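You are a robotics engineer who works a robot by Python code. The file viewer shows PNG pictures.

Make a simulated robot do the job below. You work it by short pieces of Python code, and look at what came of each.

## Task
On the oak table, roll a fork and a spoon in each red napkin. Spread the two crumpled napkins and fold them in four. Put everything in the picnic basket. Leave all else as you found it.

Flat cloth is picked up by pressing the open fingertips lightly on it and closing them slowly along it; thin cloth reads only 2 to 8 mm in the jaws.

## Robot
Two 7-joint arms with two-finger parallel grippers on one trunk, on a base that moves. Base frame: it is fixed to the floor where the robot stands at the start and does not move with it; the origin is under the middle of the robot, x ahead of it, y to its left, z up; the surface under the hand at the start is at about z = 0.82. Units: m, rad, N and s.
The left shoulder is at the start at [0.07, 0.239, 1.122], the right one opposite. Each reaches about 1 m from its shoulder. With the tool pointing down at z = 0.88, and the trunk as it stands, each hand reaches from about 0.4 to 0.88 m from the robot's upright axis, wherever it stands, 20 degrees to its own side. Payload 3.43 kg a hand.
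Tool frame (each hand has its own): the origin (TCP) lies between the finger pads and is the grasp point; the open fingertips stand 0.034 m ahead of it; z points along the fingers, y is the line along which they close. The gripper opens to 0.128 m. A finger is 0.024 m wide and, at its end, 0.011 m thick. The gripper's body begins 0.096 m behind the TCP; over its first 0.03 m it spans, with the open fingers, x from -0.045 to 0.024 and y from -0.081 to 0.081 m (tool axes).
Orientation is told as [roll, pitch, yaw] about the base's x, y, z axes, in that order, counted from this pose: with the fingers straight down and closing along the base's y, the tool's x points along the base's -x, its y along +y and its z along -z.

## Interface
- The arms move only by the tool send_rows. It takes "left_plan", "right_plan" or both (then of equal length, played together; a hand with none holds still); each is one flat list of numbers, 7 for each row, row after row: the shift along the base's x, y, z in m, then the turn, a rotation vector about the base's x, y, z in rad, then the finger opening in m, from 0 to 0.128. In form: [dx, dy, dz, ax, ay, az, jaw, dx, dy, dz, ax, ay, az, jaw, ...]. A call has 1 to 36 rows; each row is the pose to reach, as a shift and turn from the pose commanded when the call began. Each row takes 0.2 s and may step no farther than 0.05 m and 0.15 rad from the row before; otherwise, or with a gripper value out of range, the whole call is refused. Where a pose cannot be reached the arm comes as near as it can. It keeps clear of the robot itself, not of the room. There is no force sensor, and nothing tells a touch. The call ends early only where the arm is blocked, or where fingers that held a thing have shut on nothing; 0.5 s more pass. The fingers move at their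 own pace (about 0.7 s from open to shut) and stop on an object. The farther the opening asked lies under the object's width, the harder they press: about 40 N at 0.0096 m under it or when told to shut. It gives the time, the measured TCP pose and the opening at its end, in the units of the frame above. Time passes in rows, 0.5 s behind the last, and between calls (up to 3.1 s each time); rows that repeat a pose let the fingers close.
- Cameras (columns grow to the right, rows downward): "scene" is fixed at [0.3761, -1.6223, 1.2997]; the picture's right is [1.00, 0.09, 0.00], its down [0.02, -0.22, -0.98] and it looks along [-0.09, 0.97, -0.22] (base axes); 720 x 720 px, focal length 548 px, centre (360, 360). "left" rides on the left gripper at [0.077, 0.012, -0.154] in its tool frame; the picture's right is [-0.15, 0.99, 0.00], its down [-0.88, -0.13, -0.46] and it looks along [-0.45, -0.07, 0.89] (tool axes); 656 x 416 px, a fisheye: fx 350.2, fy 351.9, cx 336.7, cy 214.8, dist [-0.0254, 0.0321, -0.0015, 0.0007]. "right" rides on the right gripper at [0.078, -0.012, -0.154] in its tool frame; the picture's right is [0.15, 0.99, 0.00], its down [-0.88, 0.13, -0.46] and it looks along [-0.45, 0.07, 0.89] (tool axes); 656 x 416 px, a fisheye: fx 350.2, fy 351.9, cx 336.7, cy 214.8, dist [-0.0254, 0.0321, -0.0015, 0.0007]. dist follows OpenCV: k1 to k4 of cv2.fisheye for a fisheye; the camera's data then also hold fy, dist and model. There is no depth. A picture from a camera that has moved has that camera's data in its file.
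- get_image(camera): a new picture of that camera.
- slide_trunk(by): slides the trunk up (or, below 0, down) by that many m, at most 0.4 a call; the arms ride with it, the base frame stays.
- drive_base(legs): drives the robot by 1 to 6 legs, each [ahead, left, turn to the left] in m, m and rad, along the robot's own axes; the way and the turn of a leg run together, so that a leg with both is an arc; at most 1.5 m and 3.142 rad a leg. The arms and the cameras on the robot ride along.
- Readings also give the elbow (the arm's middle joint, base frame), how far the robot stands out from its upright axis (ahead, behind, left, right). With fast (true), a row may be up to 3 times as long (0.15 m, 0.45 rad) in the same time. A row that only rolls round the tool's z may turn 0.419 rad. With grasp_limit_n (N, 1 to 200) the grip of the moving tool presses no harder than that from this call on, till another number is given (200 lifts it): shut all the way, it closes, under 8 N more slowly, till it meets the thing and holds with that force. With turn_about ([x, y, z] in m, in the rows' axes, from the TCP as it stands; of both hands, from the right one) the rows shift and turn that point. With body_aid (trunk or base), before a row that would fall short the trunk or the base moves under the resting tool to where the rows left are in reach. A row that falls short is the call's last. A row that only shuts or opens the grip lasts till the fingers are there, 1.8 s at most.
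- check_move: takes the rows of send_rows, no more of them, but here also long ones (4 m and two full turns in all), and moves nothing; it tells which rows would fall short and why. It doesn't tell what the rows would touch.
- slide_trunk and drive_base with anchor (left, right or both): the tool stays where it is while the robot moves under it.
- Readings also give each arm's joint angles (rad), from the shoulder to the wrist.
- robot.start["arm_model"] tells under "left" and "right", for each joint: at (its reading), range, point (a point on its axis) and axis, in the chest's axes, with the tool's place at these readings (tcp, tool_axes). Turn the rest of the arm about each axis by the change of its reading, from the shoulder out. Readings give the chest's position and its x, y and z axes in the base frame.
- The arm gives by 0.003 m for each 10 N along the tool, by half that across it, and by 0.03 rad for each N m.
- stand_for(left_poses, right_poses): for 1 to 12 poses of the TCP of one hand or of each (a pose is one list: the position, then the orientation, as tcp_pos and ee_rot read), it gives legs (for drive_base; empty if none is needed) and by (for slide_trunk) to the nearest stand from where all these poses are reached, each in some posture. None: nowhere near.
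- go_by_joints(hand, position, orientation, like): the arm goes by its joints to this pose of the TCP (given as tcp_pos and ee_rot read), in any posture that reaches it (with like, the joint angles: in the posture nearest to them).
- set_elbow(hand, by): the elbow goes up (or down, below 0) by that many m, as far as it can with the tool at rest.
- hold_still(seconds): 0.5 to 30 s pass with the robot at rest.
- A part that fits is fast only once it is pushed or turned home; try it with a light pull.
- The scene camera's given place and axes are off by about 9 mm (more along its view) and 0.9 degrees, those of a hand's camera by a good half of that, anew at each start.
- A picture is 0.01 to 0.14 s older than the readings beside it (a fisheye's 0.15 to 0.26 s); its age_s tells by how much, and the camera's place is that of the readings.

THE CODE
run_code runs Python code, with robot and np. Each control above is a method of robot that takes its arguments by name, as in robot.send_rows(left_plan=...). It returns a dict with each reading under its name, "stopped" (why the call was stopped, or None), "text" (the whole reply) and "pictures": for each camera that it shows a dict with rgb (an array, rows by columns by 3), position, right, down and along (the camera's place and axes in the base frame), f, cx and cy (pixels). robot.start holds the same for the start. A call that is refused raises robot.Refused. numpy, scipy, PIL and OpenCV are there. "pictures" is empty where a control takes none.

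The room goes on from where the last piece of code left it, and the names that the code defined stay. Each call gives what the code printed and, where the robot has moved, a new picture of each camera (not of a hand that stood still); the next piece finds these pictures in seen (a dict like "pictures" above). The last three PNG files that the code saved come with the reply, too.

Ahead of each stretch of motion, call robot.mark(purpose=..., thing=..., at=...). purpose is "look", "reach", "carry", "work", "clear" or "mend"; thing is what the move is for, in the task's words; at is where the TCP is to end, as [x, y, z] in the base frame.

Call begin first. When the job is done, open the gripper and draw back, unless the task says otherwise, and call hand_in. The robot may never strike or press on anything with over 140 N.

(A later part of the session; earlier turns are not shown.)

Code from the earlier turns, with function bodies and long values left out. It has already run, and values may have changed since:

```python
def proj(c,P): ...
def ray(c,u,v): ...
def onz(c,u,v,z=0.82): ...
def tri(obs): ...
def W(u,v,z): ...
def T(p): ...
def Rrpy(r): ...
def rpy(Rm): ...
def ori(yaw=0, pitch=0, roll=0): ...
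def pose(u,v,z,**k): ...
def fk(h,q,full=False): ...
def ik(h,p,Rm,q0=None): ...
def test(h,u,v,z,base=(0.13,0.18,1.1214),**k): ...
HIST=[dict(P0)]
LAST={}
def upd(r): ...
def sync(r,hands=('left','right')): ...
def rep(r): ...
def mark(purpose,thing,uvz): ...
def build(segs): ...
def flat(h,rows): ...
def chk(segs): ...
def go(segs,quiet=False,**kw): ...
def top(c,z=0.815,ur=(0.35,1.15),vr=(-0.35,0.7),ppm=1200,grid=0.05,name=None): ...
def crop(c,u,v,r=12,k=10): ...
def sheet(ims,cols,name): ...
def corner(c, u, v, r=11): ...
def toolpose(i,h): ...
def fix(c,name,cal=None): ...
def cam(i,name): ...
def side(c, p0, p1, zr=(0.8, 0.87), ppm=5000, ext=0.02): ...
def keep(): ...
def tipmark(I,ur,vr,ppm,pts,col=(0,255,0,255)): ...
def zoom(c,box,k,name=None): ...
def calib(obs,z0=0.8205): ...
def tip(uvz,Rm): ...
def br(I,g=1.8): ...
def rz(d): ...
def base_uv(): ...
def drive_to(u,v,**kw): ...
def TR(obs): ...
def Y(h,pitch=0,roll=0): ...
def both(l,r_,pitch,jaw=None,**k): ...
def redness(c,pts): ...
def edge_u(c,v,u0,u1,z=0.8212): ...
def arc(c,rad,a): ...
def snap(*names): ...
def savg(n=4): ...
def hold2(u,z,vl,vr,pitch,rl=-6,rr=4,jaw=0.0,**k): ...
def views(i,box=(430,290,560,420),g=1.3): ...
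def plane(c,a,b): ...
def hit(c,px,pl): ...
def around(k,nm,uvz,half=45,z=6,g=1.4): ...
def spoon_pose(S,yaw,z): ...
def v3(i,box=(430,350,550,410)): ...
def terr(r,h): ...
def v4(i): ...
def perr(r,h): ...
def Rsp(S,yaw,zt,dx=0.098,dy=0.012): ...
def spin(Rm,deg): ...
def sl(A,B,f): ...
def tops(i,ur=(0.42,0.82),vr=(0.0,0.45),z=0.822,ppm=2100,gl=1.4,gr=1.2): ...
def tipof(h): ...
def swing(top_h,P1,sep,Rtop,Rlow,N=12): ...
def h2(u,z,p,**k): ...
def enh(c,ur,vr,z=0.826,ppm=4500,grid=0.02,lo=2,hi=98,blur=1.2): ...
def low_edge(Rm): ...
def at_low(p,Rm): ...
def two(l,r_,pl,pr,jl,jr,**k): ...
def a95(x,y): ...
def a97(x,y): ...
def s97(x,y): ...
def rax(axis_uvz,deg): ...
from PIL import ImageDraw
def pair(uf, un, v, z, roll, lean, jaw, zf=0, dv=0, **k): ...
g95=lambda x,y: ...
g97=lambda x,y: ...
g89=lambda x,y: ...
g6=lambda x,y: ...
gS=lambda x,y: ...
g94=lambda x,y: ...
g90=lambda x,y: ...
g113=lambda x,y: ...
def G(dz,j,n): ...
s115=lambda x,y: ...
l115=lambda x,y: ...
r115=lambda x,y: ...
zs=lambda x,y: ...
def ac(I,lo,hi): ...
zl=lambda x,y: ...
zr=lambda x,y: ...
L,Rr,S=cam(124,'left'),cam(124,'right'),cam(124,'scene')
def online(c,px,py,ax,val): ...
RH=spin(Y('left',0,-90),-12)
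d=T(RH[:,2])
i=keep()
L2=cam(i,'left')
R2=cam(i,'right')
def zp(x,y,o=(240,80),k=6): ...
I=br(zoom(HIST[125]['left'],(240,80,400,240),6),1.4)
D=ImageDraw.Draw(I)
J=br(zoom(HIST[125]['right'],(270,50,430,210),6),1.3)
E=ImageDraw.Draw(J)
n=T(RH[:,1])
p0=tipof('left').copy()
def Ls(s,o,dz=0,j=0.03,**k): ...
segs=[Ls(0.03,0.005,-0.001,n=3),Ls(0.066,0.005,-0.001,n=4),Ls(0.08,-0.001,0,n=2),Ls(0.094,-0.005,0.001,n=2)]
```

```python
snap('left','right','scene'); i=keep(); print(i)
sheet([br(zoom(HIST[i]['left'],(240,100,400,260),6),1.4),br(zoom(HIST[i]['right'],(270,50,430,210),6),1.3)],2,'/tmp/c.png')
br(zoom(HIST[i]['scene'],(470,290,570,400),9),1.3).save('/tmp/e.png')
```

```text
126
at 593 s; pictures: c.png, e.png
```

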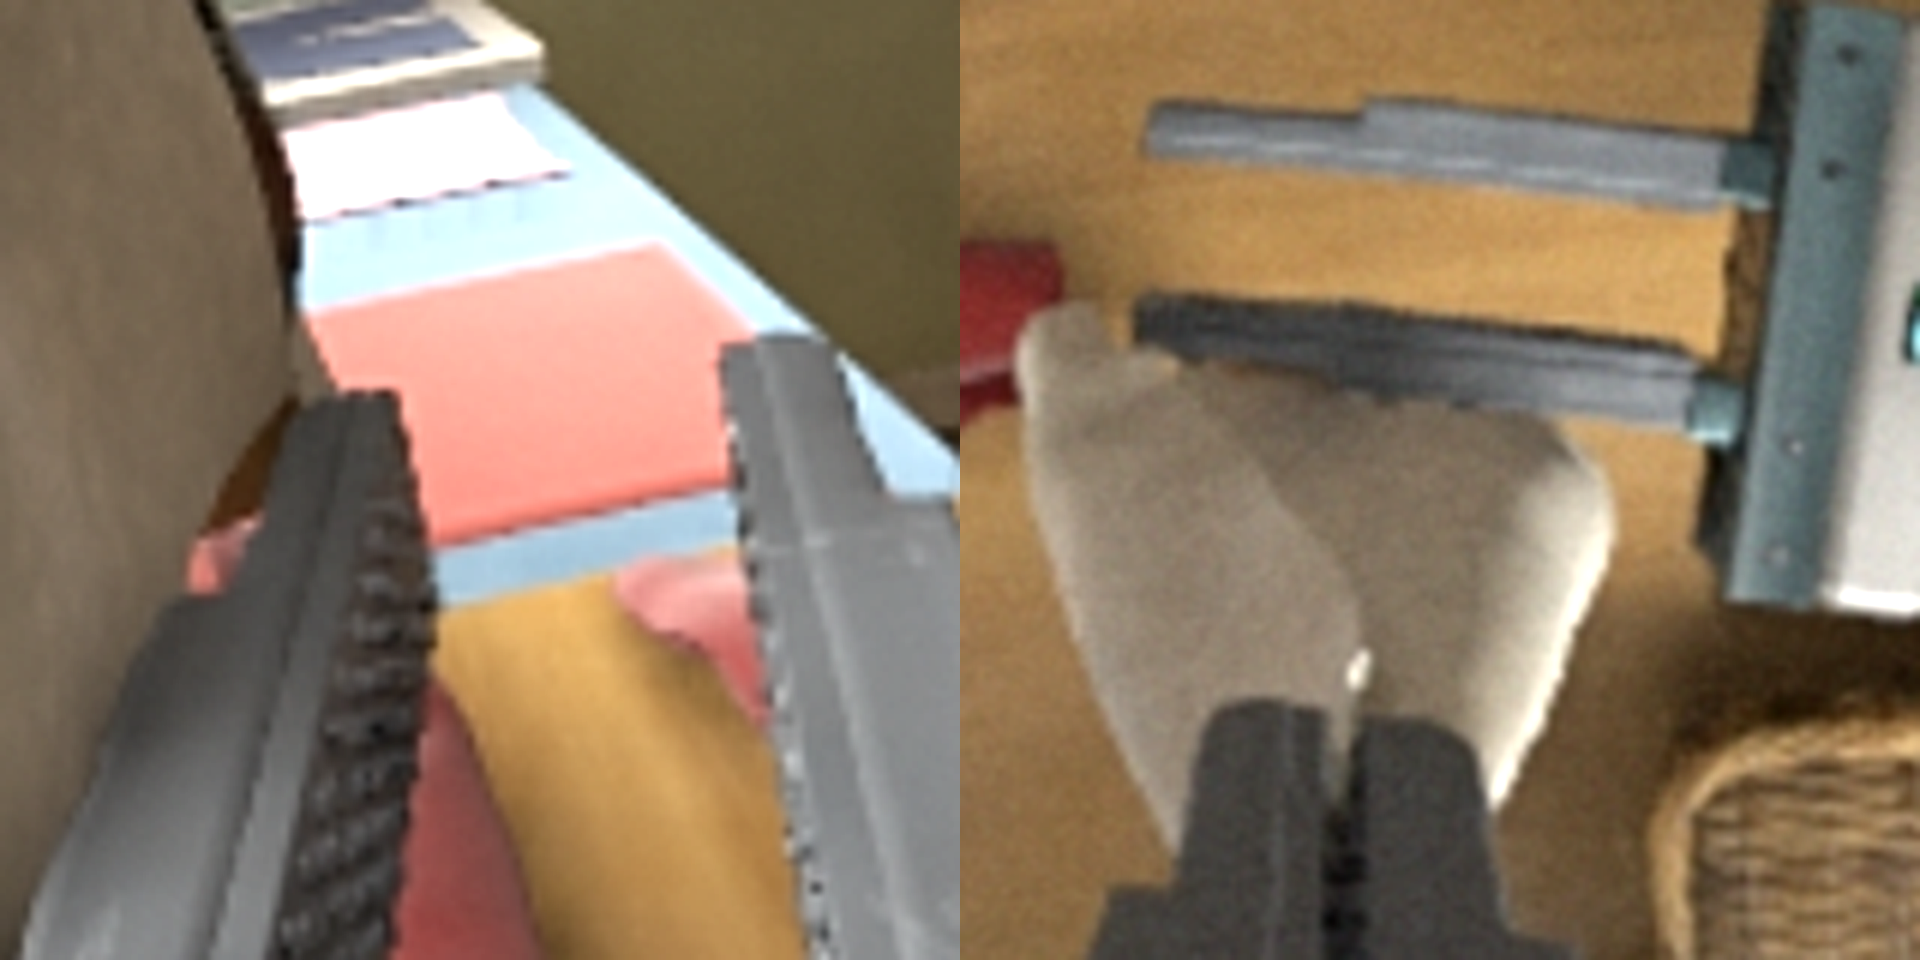

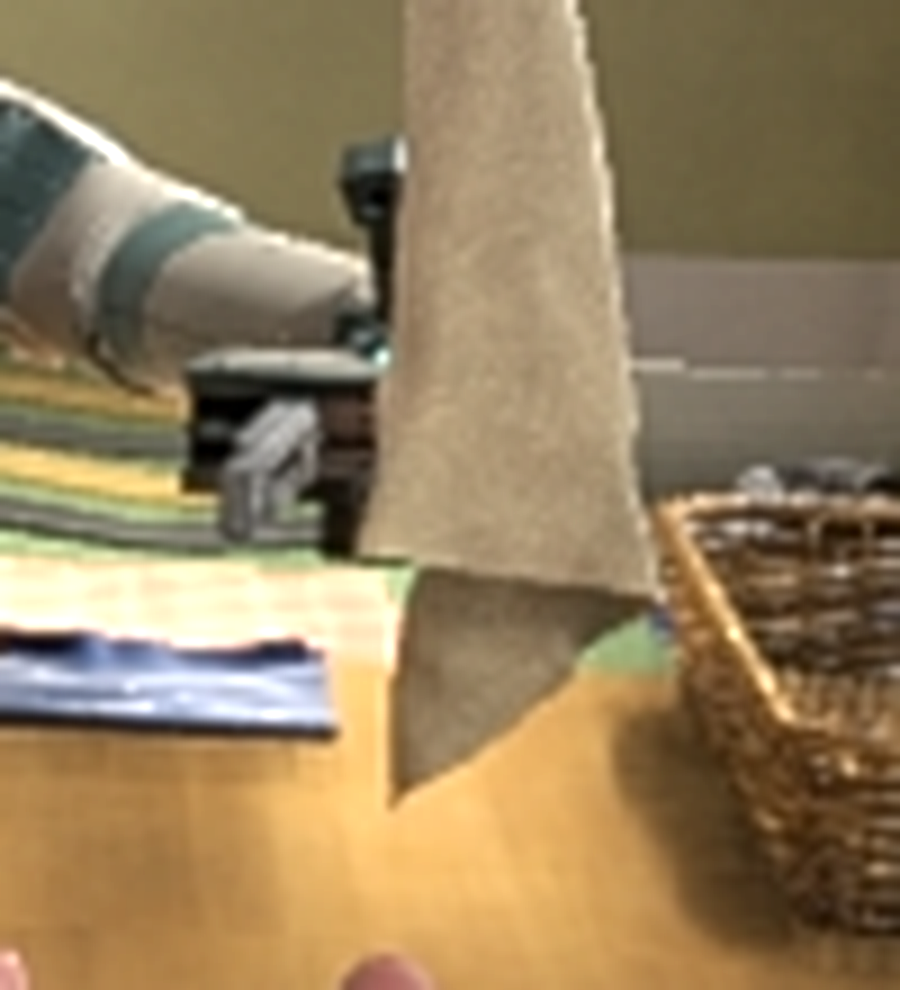

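```python
A,B=cam(124,'left'),cam(125,'left')
IA=br(zoom(HIST[124]['left'],(200,90,360,250),6),1.5); IB=br(zoom(HIST[125]['left'],(180,110,340,270),6),1.5)
sheet([IA,IB],2,'/tmp/c.png')
print('lowest',TR([(A,315,239),(cam(124,'scene'),514,380.4)]))
print('K loop',TR([(A,216,176),(B,193,218)]))
for px in [(304,132),(308,142),(311,155)]:
    print(px,[online(A,*px,1,v).tolist() for v in (0.09,0.11,0.13)])
for px in [(302,147),(304.5,157),(307,165),(311,180)]:
    print('B',px,[online(B,*px,1,v).tolist() for v in (0.09,0.11,0.13)])
for px in [(300,146.5),(285,156),(270,165)]:
    print('Kedge',px,[online(B,*px,1,v).tolist() for v in (0.135,0.145,0.155)])
```

```text
lowest (array([0.6857, 0.1393, 0.8767]), [[1.3, 0.0], [0.5, -0.1]])
K loop (array([0.7677, 0.1252, 0.9689]), [[1.1, 0.3], [-1.5, -0.4]])
(304, 132) [[0.6792, 0.09, 0.9794], [0.6762, 0.11, 0.9913], [0.6733, 0.13, 1.0032]]
(308, 142) [[0.6775, 0.09, 0.9671], [0.6747, 0.11, 0.9798], [0.6718, 0.13, 0.9925]]
(311, 155) [[0.6775, 0.09, 0.9507], [0.6747, 0.11, 0.9645], [0.6718, 0.13, 0.9783]]
B (302, 147) [[0.6733, 0.09, 0.9925], [0.6746, 0.11, 0.9979], [0.676, 0.13, 1.0033]]
B (304.5, 157) [[0.6728, 0.09, 0.9838], [0.6742, 0.11, 0.9898], [0.6755, 0.13, 0.9959]]
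B (307, 165) [[0.672, 0.09, 0.9766], [0.6734, 0.11, 0.9832], [0.6748, 0.13, 0.9898]]
B (311, 180) [[0.671, 0.09, 0.9629], [0.6725, 0.11, 0.9705], [0.674, 0.13, 0.9781]]
Kedge (300, 146.5) [[0.6776, 0.135, 1.0053], [0.6782, 0.145, 1.008], [0.6788, 0.155, 1.0107]]
Kedge (285, 156) [[0.6887, 0.135, 1.001], [0.6889, 0.145, 1.0039], [0.689, 0.155, 1.0068]]
Kedge (270, 165) [[0.7, 0.135, 0.9972], [0.6996, 0.145, 1.0002], [0.6993, 0.155, 1.0032]]
at 593 s; pictures: c.png
```

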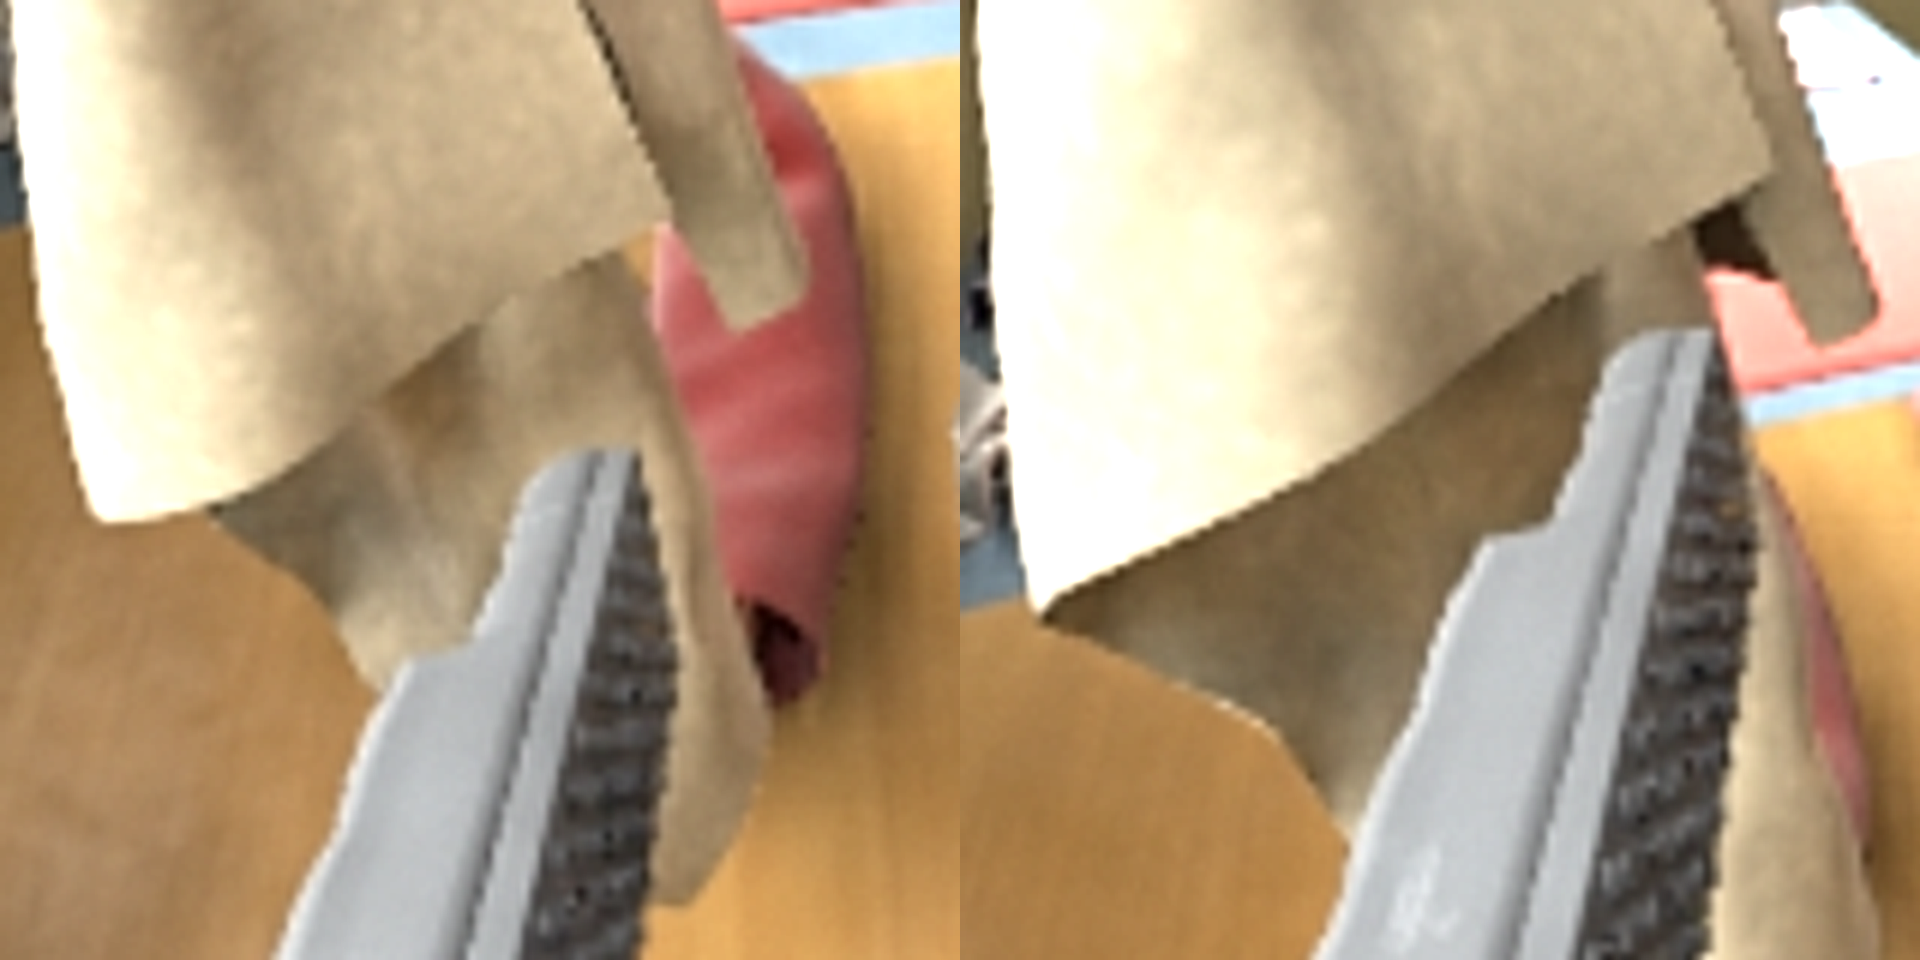

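```python
mark('mend','grey napkin, second corner',tip((0.635,0.075,0.957),RH))
RH2=spin(Y('left',0,-90),-3)
segs=[dict(left=(tip((0.632,0.082,0.975),RH),RH,0.03),n=2),dict(left=(tip((0.634,0.078,0.956),RH2),RH2,0.036),n=3)]
r=chk(segs)
if 'every row' in r['text']: r=go(segs); print({k:v for k,v in r.items() if 'elbow' in k})
```

```text
5 rows: every row is in reach
t 594.7 stopped: None
left uvz [0.6363 0.1125 0.9558] err mm [ 0.5  0.5 -0.2] rot err [ 0.     0.004 -0.004] jaw 0.037 q [ 0.83  0.48 -1.35  1.8  -0.65  0.39 -1.58]
right uvz [0.6803 0.1156 1.2936] err mm [ 0.3  0.6 -0.4] rot err [0.003 0.002 0.002] jaw 0.0017 q [ 2.14  0.55 -1.57  1.74 -1.03  1.77 -1.62]
{'left_elbow': [0.591, 0.587, 0.98], 'right_elbow': [0.521, -0.255, 1.448]}
at 595 s; pictures: scene, left
```

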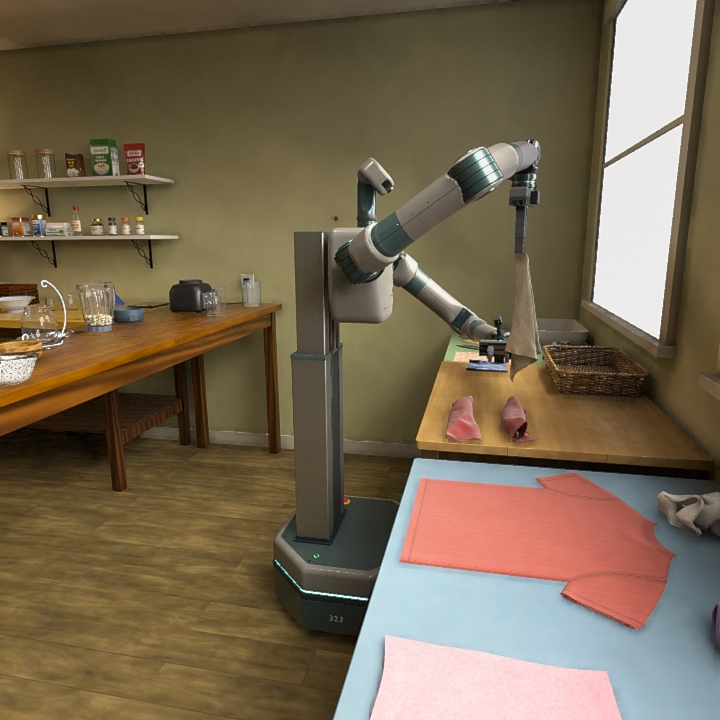

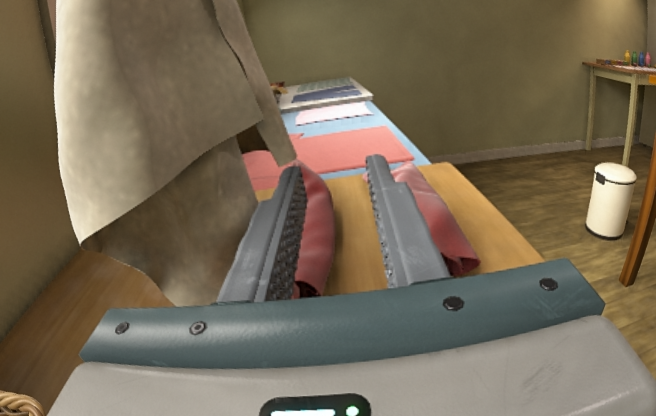

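```python
snap('left','right','scene'); i=keep(); print(i)
sheet([br(zoom(HIST[i]['left'],(200,40,440,280),4),1.4),br(zoom(HIST[i]['right'],(270,50,430,210),6),1.3)],2,'/tmp/c.png')
br(zoom(HIST[i]['scene'],(470,290,570,400),9),1.3).save('/tmp/e.png')
```

```text
127
at 596 s; pictures: c.png, e.png
```

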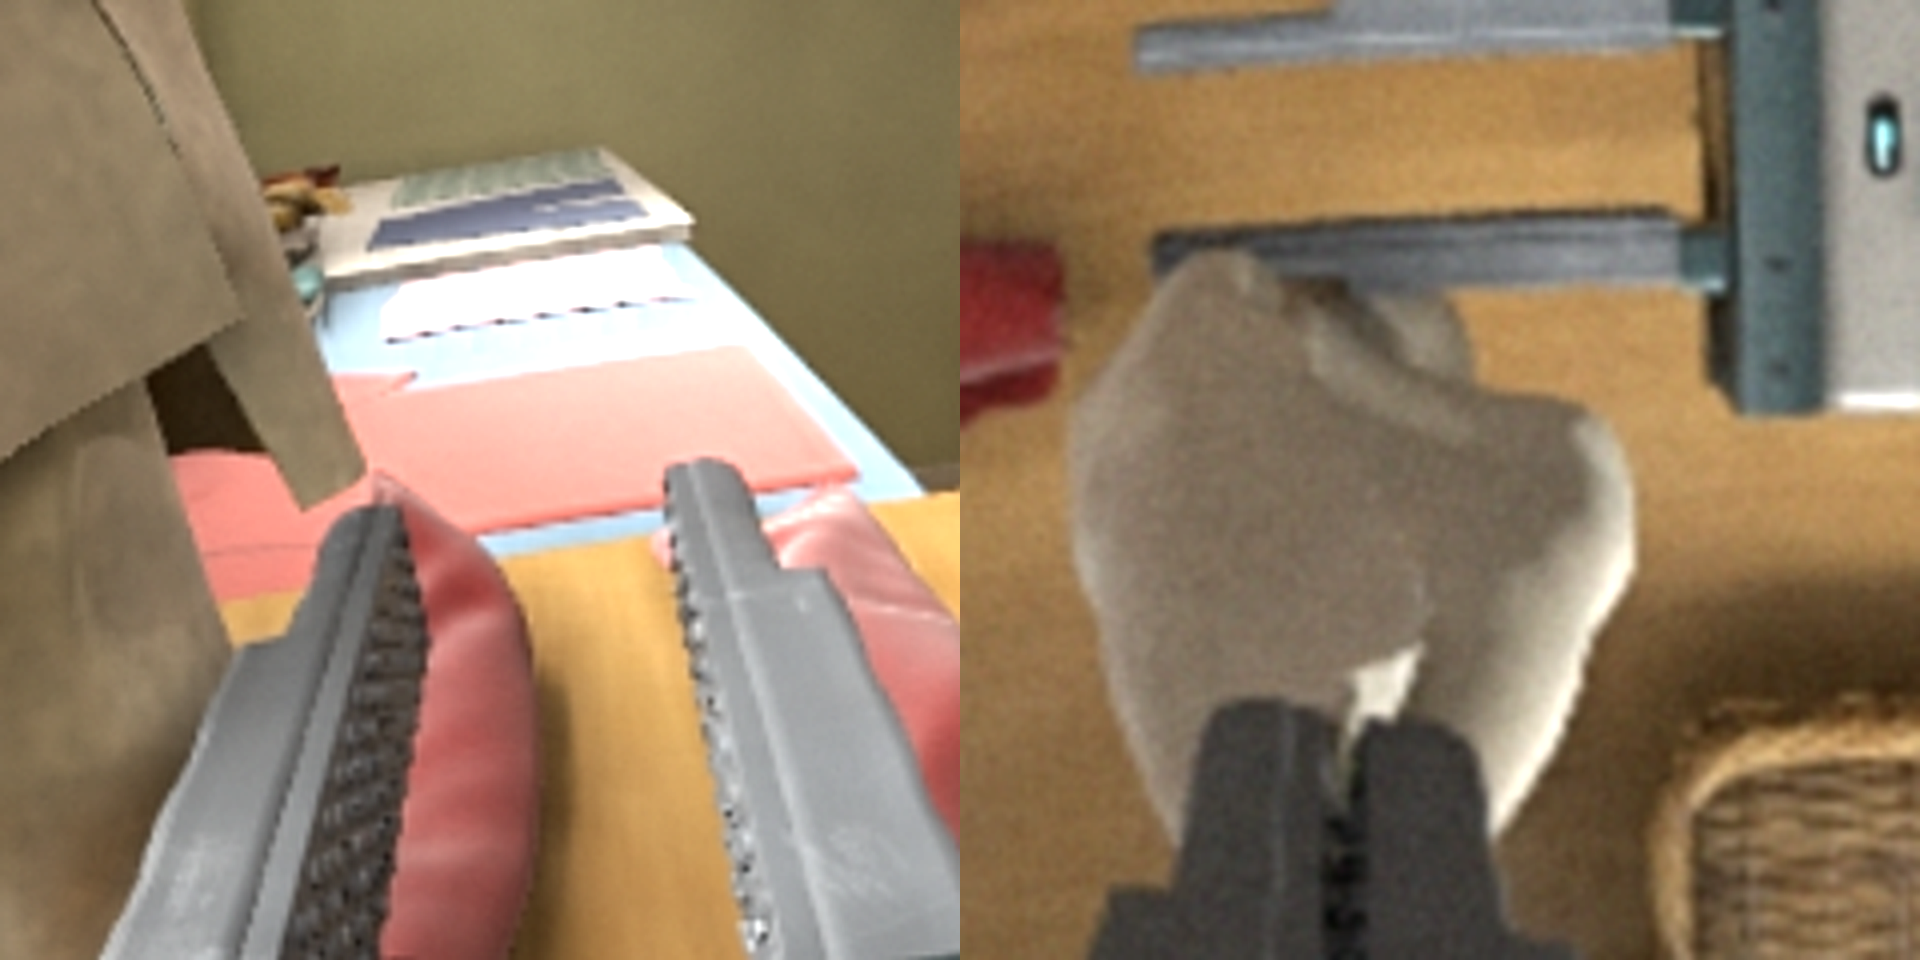

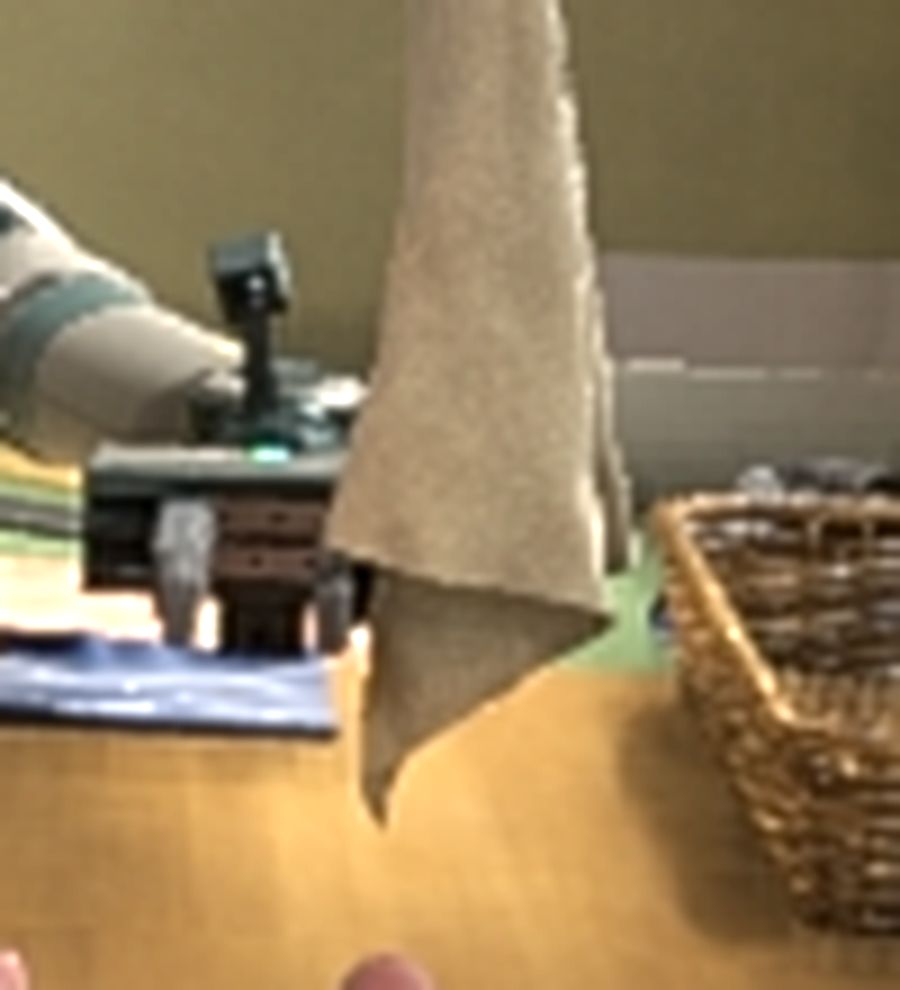

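```python
def meas(i,Hl,H2l,Kl,Hr,H2r,Kr):
    L3,R3=cam(i,'left'),cam(i,'right')
    for nm,a,b in (('H',Hl,Hr),('H2',H2l,H2r),('K',Kl,Kr)):
        if a is None: continue
        a=zp(*a,(200,40),4)
        print(nm,TR([(L3,*a),(R3,*zp(b[0]-960,b[1],(270,50),6))]) if b else '',[online(L3,*a,1,v).tolist() for v in (0.10,0.11,0.12)])
meas(127,(303,512),(366,470),(243,320),(1290,310),(1235,252),(1340,300))
L3=cam(127,'left')
for px in [(145,378),(190,520),(228,640)]:
    print('pleat',[online(L3,*zp(*px,(200,40),4),1,v).tolist() for v in (0.11,0.13)])
print('tip',TR([(L3,*zp(398,508,(200,40),4)),(cam(127,'right'),*zp(195,235,(270,50),6))]))
```

```text
H (array([0.6682, 0.107 , 0.979 ]), [[-7.4, 0.7], [-0.7, -2.7]]) [[0.6657, 0.1, 0.9764], [0.6639, 0.11, 0.9796], [0.6622, 0.12, 0.9829]]
H2 (array([0.6571, 0.0972, 0.9797]), [[-0.7, 0.1], [-0.1, -0.3]]) [[0.6564, 0.1, 0.9805], [0.6552, 0.11, 0.9835], [0.654, 0.12, 0.9865]]
K (array([0.6659, 0.1188, 1.0062]), [[-3.0, 0.3], [-0.3, -1.0]]) [[0.6681, 0.1, 1.0028], [0.6662, 0.11, 1.0045], [0.6643, 0.12, 1.0062]]
pleat [[0.6795, 0.11, 1.0], [0.674, 0.13, 1.0039]]
pleat [[0.6781, 0.11, 0.9812], [0.6729, 0.13, 0.9875]]
pleat [[0.6772, 0.11, 0.9645], [0.672, 0.13, 0.9729]]
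tip (array([0.654 , 0.0793, 0.9678]), [[2.5, -0.3], [0.2, 1.0]])
at 596 s; pictures: none, as the robot has not moved
```

```python
mark('reach','grey napkin, second corner',tip((0.662,0.072,0.99),RH2))
r=go([dict(left=(tip((0.662,0.074,0.958),RH2),RH2,0.036),n=5)])
```

```text
t 597.9 stopped: None
left uvz [0.6638 0.1088 0.9575] err mm [-0.   0.9 -0.5] rot err [ 0.     0.005 -0.005] jaw 0.037 q [ 0.84  0.45 -1.32  1.72 -0.64  0.45 -1.59]
right uvz [0.6803 0.1156 1.2936] err mm [ 0.3  0.6 -0.4] rot err [0.003 0.004 0.002] jaw 0.0017 q [ 2.14  0.55 -1.57  1.74 -1.03  1.77 -1.62]
at 598 s; pictures: scene, left
```

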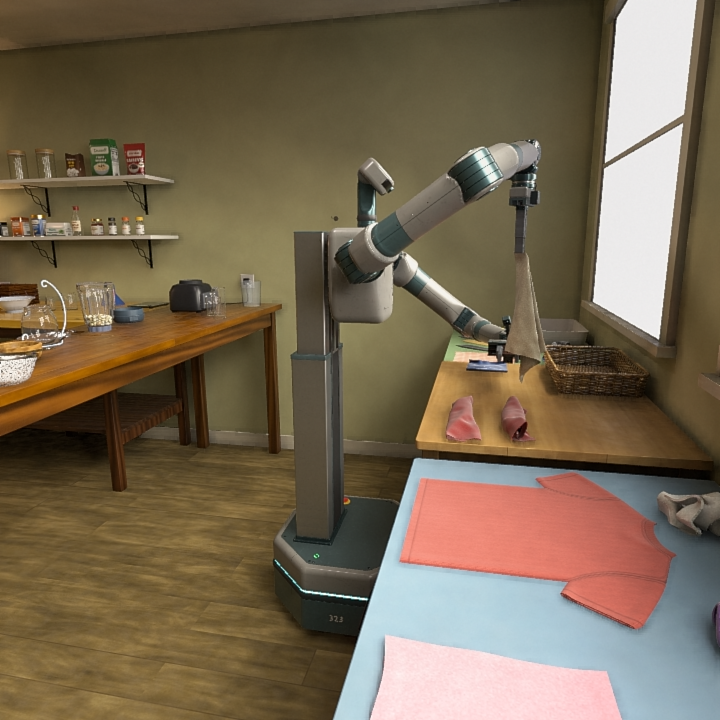

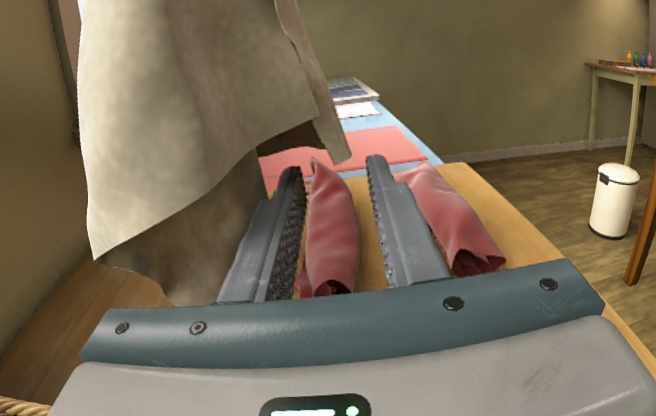

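```python
def look3():
    snap('left','right','scene'); i=keep(); print(i)
    sheet([br(zoom(HIST[i]['left'],(200,40,440,280),4),1.4),br(zoom(HIST[i]['right'],(270,50,430,210),6),1.3)],2,'/tmp/c.png')
    br(zoom(HIST[i]['scene'],(470,290,570,400),9),1.3).save('/tmp/e.png')
    return i
look3()
```

```text
128
at 598 s; pictures: c.png, e.png
```

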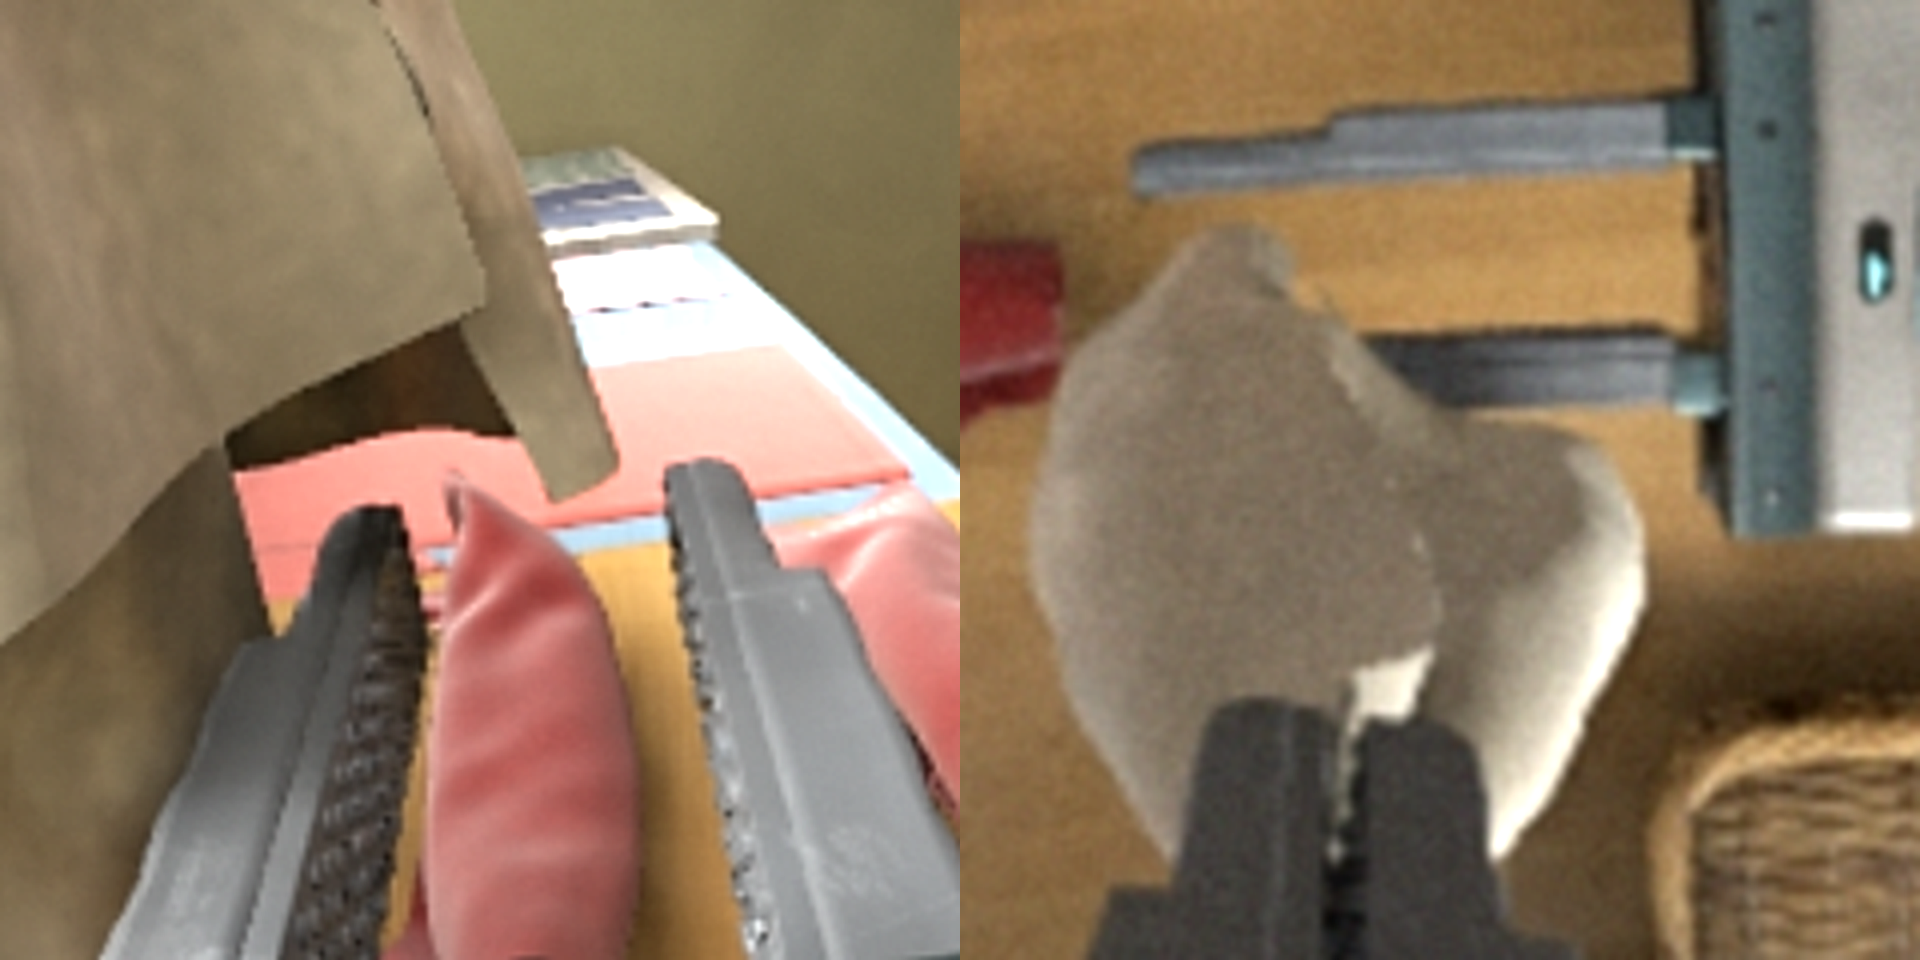

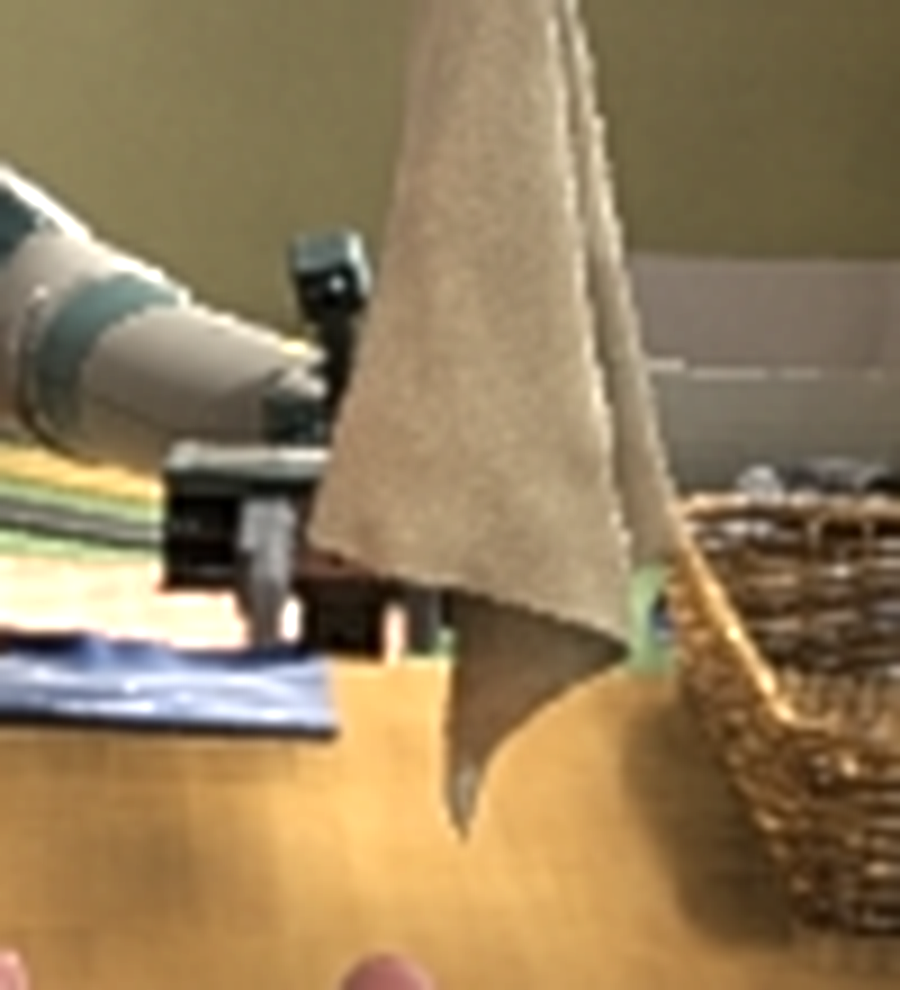

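```python
meas(128,(555,503),(620,468),(485,303),(1290,300),(1235,228),(1325,300))
L3=cam(128,'left'); S3=cam(128,'scene')
for px in [(515,435),(470,432),(430,428),(350,443),(240,470)]:
    ps=[online(L3,*zp(*px,(200,40),4),1,v) for v in (0.04,0.055,0.07,0.085)]
    print(px,[(p.tolist(),np.round((proj(S3,W(*p))-[470,290])*9).tolist()) for p in ps])
for px in [(460,315),(400,345),(330,380),(225,435)]:
    print('Kedge',[online(L3,*zp(*px,(200,40),4),1,v).tolist() for v in (0.12,0.135)])
```

```text
H (array([0.6653, 0.108 , 0.9787]), [[-9.3, 0.0], [-0.2, -3.4]]) [[0.6608, 0.1, 0.9752], [0.6609, 0.11, 0.9787], [0.661, 0.12, 0.9822]]
H2 (array([0.6521, 0.0977, 0.9778]), [[-0.6, 0.0], [-0.0, -0.2]]) [[0.652, 0.1, 0.9785], [0.6526, 0.11, 0.9818], [0.6533, 0.12, 0.9851]]
K (array([0.6661, 0.1158, 1.0052]), [[-2.1, 0.0], [-0.1, -0.7]]) [[0.6655, 0.1, 1.0021], [0.6653, 0.11, 1.004], [0.6652, 0.12, 1.0059]]
(515, 435) [([0.6649, 0.04, 0.9674], [364.0, 611.0]), ([0.6648, 0.055, 0.9718], [362.0, 588.0]), ([0.6646, 0.07, 0.9762], [361.0, 566.0]), ([0.6645, 0.085, 0.9805], [359.0, 544.0])]
(470, 432) [([0.6723, 0.04, 0.9692], [388.0, 607.0]), ([0.6717, 0.055, 0.9735], [385.0, 584.0]), ([0.6711, 0.07, 0.9777], [381.0, 562.0]), ([0.6705, 0.085, 0.982], [378.0, 540.0])]
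(430, 428) [([0.6788, 0.04, 0.971], [410.0, 602.0]), ([0.6778, 0.055, 0.9752], [405.0, 580.0]), ([0.6768, 0.07, 0.9793], [400.0, 558.0]), ([0.6757, 0.085, 0.9834], [395.0, 537.0])]
(350, 443) [([0.6926, 0.04, 0.9708], [455.0, 605.0]), ([0.6907, 0.055, 0.975], [446.0, 582.0]), ([0.6888, 0.07, 0.9791], [438.0, 560.0]), ([0.6868, 0.085, 0.9833], [430.0, 538.0])]
(240, 470) [([0.7123, 0.04, 0.9696], [519.0, 611.0]), ([0.709, 0.055, 0.9738], [506.0, 588.0]), ([0.7058, 0.07, 0.978], [493.0, 565.0]), ([0.7026, 0.085, 0.9823], [480.0, 543.0])]
Kedge [[0.668, 0.12, 1.005], [0.6675, 0.135, 1.0079]]
Kedge [[0.6749, 0.12, 1.0028], [0.6737, 0.135, 1.006]]
Kedge [[0.6831, 0.12, 1.0003], [0.6811, 0.135, 1.0037]]
Kedge [[0.6958, 0.12, 0.9964], [0.6925, 0.135, 1.0002]]
at 598 s; pictures: none, as the robot has not moved
```

```python
RH3=spin(Y('left',0,-96),-14)
segs=[dict(left=(tip((0.659,0.076,0.985),RH3),RH3,0.036),n=4),dict(left=(tip((0.653,0.073,0.992),RH3),RH3,0.028),n=2)]
r=chk(segs)
if 'every row' in r['text']: r=go(segs); print({k:v for k,v in r.items() if 'elbow' in k})
```

```text
6 rows: every row is in reach
t 600.0 stopped: None
left uvz [0.6613 0.1063 0.9884] err mm [ 0.1  0.5 -0. ] rot err [-0.    -0.001  0.002] jaw 0.0281 q [ 0.84  0.38 -1.23  1.59 -0.55  0.75 -1.64]
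right uvz [0.6802 0.1154 1.2937] err mm [ 0.2  0.4 -0.3] rot err [0.003 0.002 0.002] jaw 0.0017 q [ 2.14  0.55 -1.57  1.74 -1.03  1.77 -1.62]
{'left_elbow': [0.603, 0.545, 0.977], 'right_elbow': [0.521, -0.255, 1.448]}
at 600 s; pictures: scene, left
```

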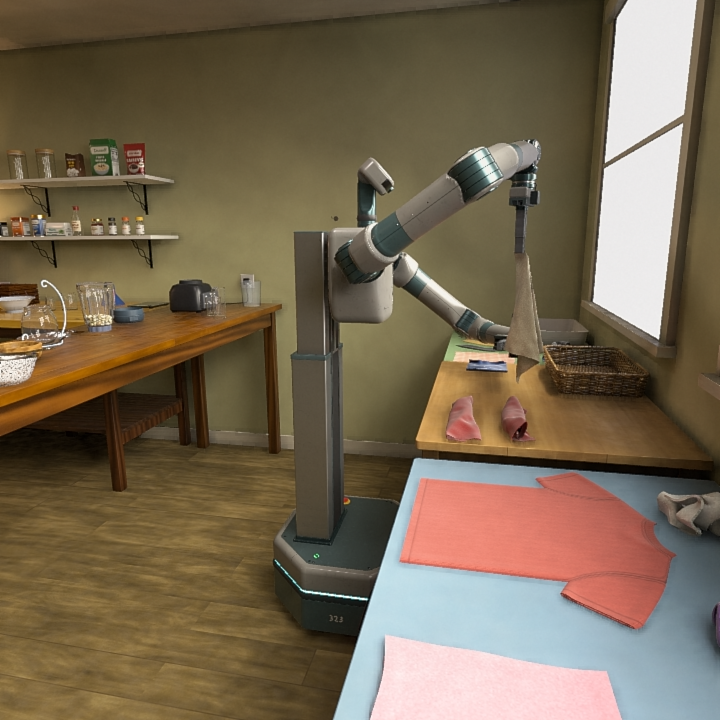

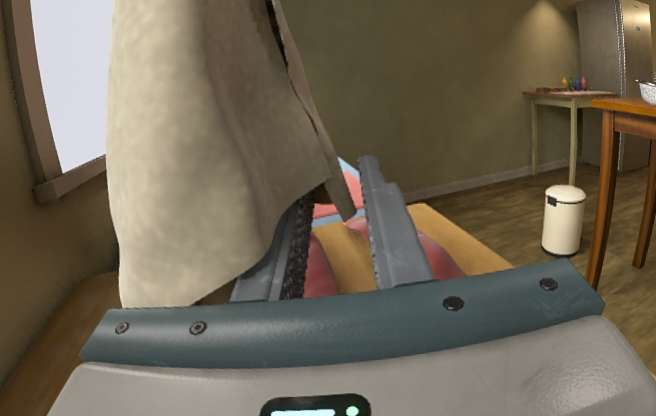

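```python
look3()
```

```text
129
at 600 s; pictures: c.png, e.png
```

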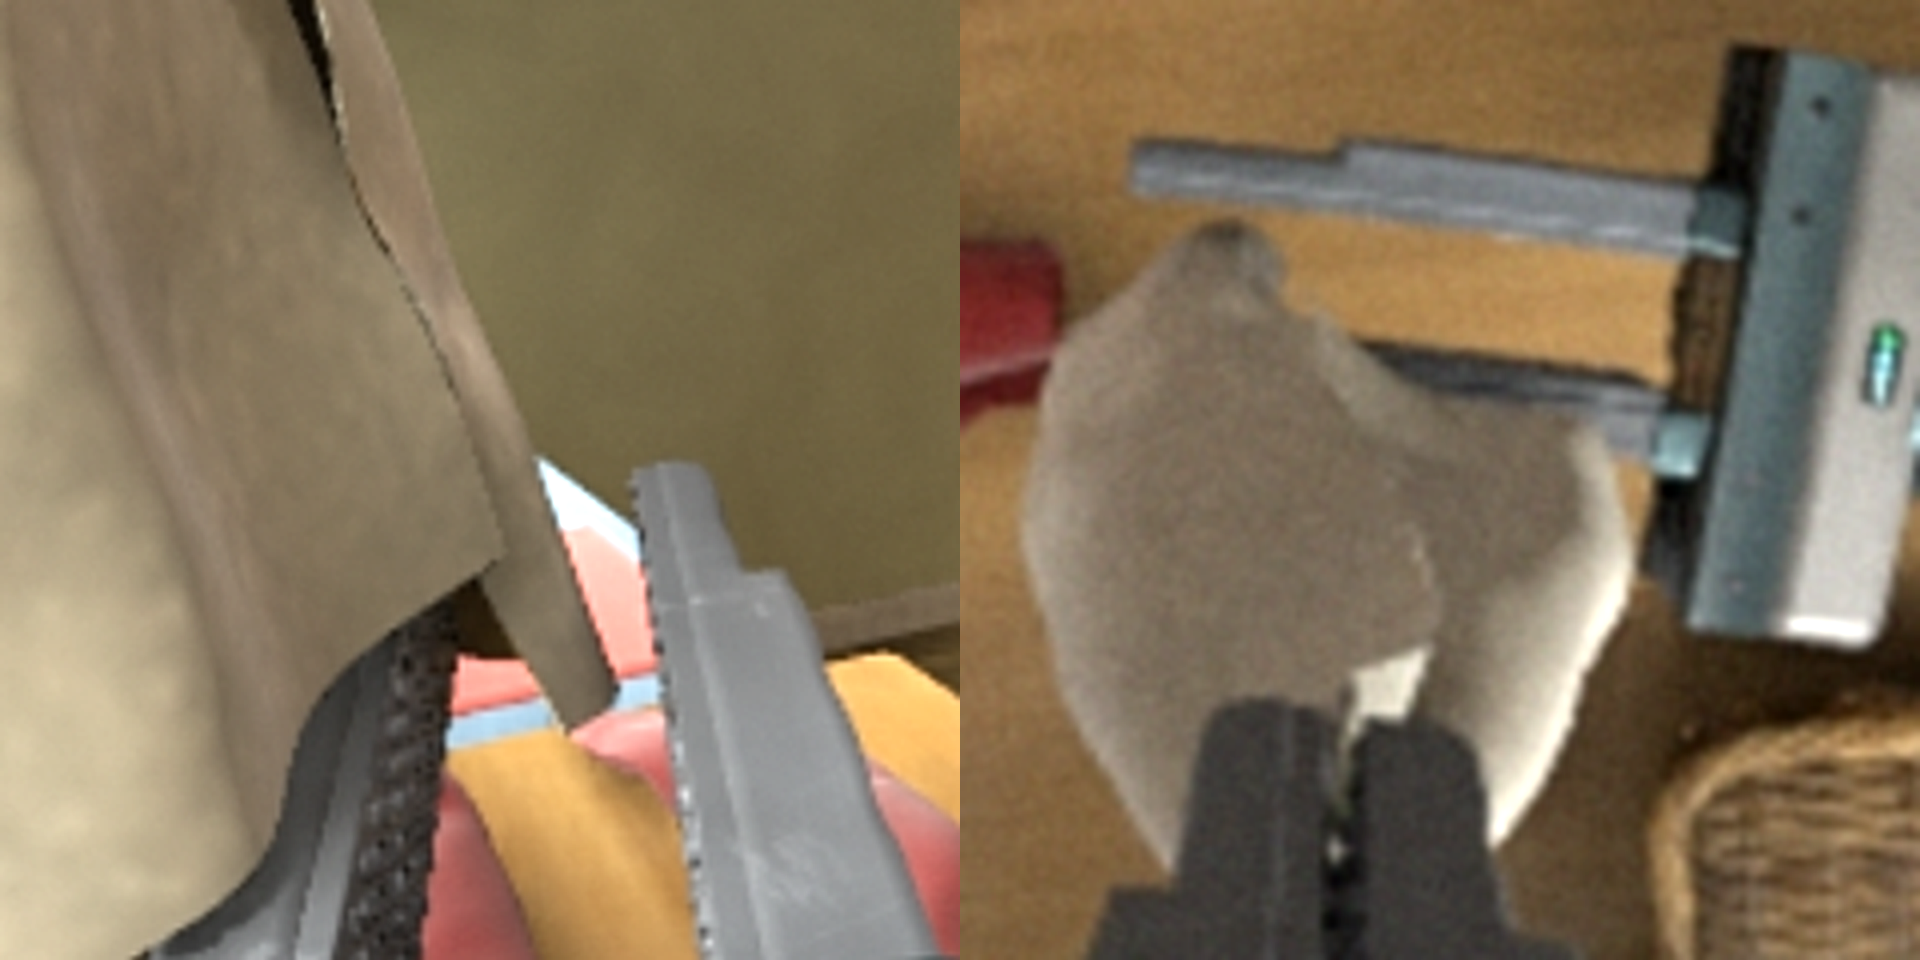

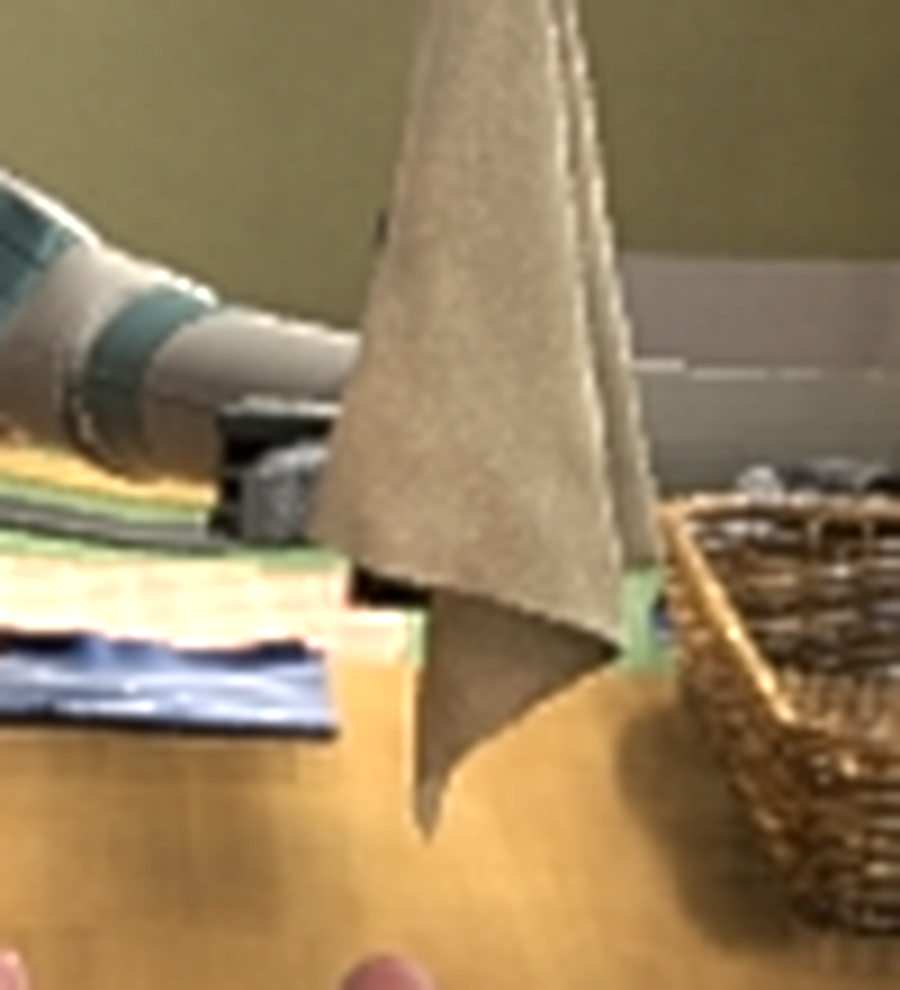

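```python
segs=[dict(left=(tip((0.648,0.072,0.9925),RH3),RH3,0.0),n=7),dict(left=(None,None,0.0),n=2)]
r=go(segs,grasp_limit_n=25)
```

```text
t 603.4 stopped: None
left uvz [0.6566 0.1053 0.9885] err mm [ 0.5  0.5 -0.4] rot err [ 0.005 -0.001  0.001] jaw 0.0017 q [ 0.85  0.39 -1.25  1.61 -0.53  0.73 -1.66]
right uvz [0.6804 0.1154 1.2935] err mm [ 0.4  0.4 -0.5] rot err [0.003 0.004 0.002] jaw 0.0017 q [ 2.14  0.55 -1.57  1.74 -1.03  1.77 -1.62]
at 603 s; pictures: scene, left
```

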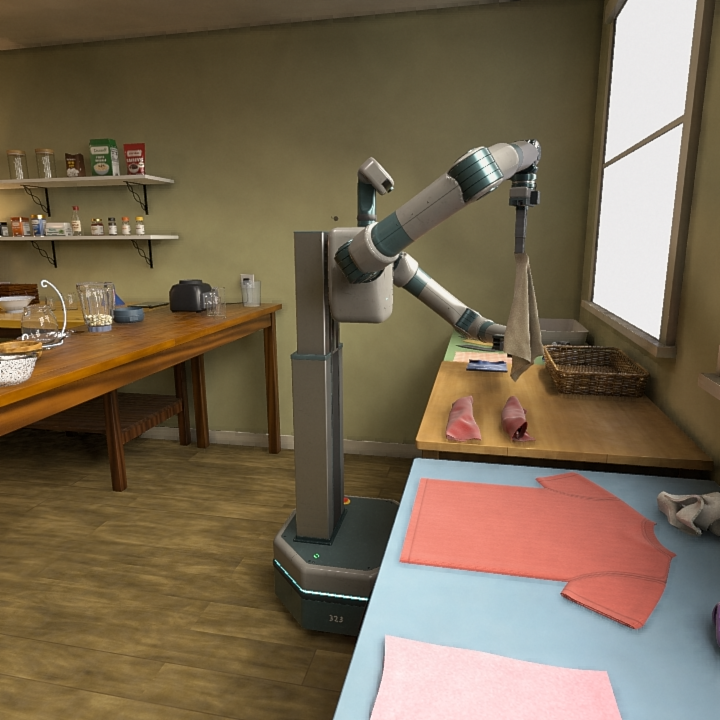

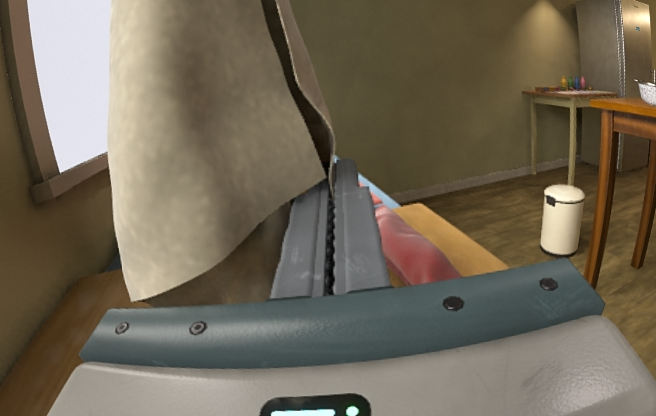

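```python
look3(); print(LAST['left_grip_width'])
```

```text
130
0.0017
at 604 s; pictures: c.png, e.png
```

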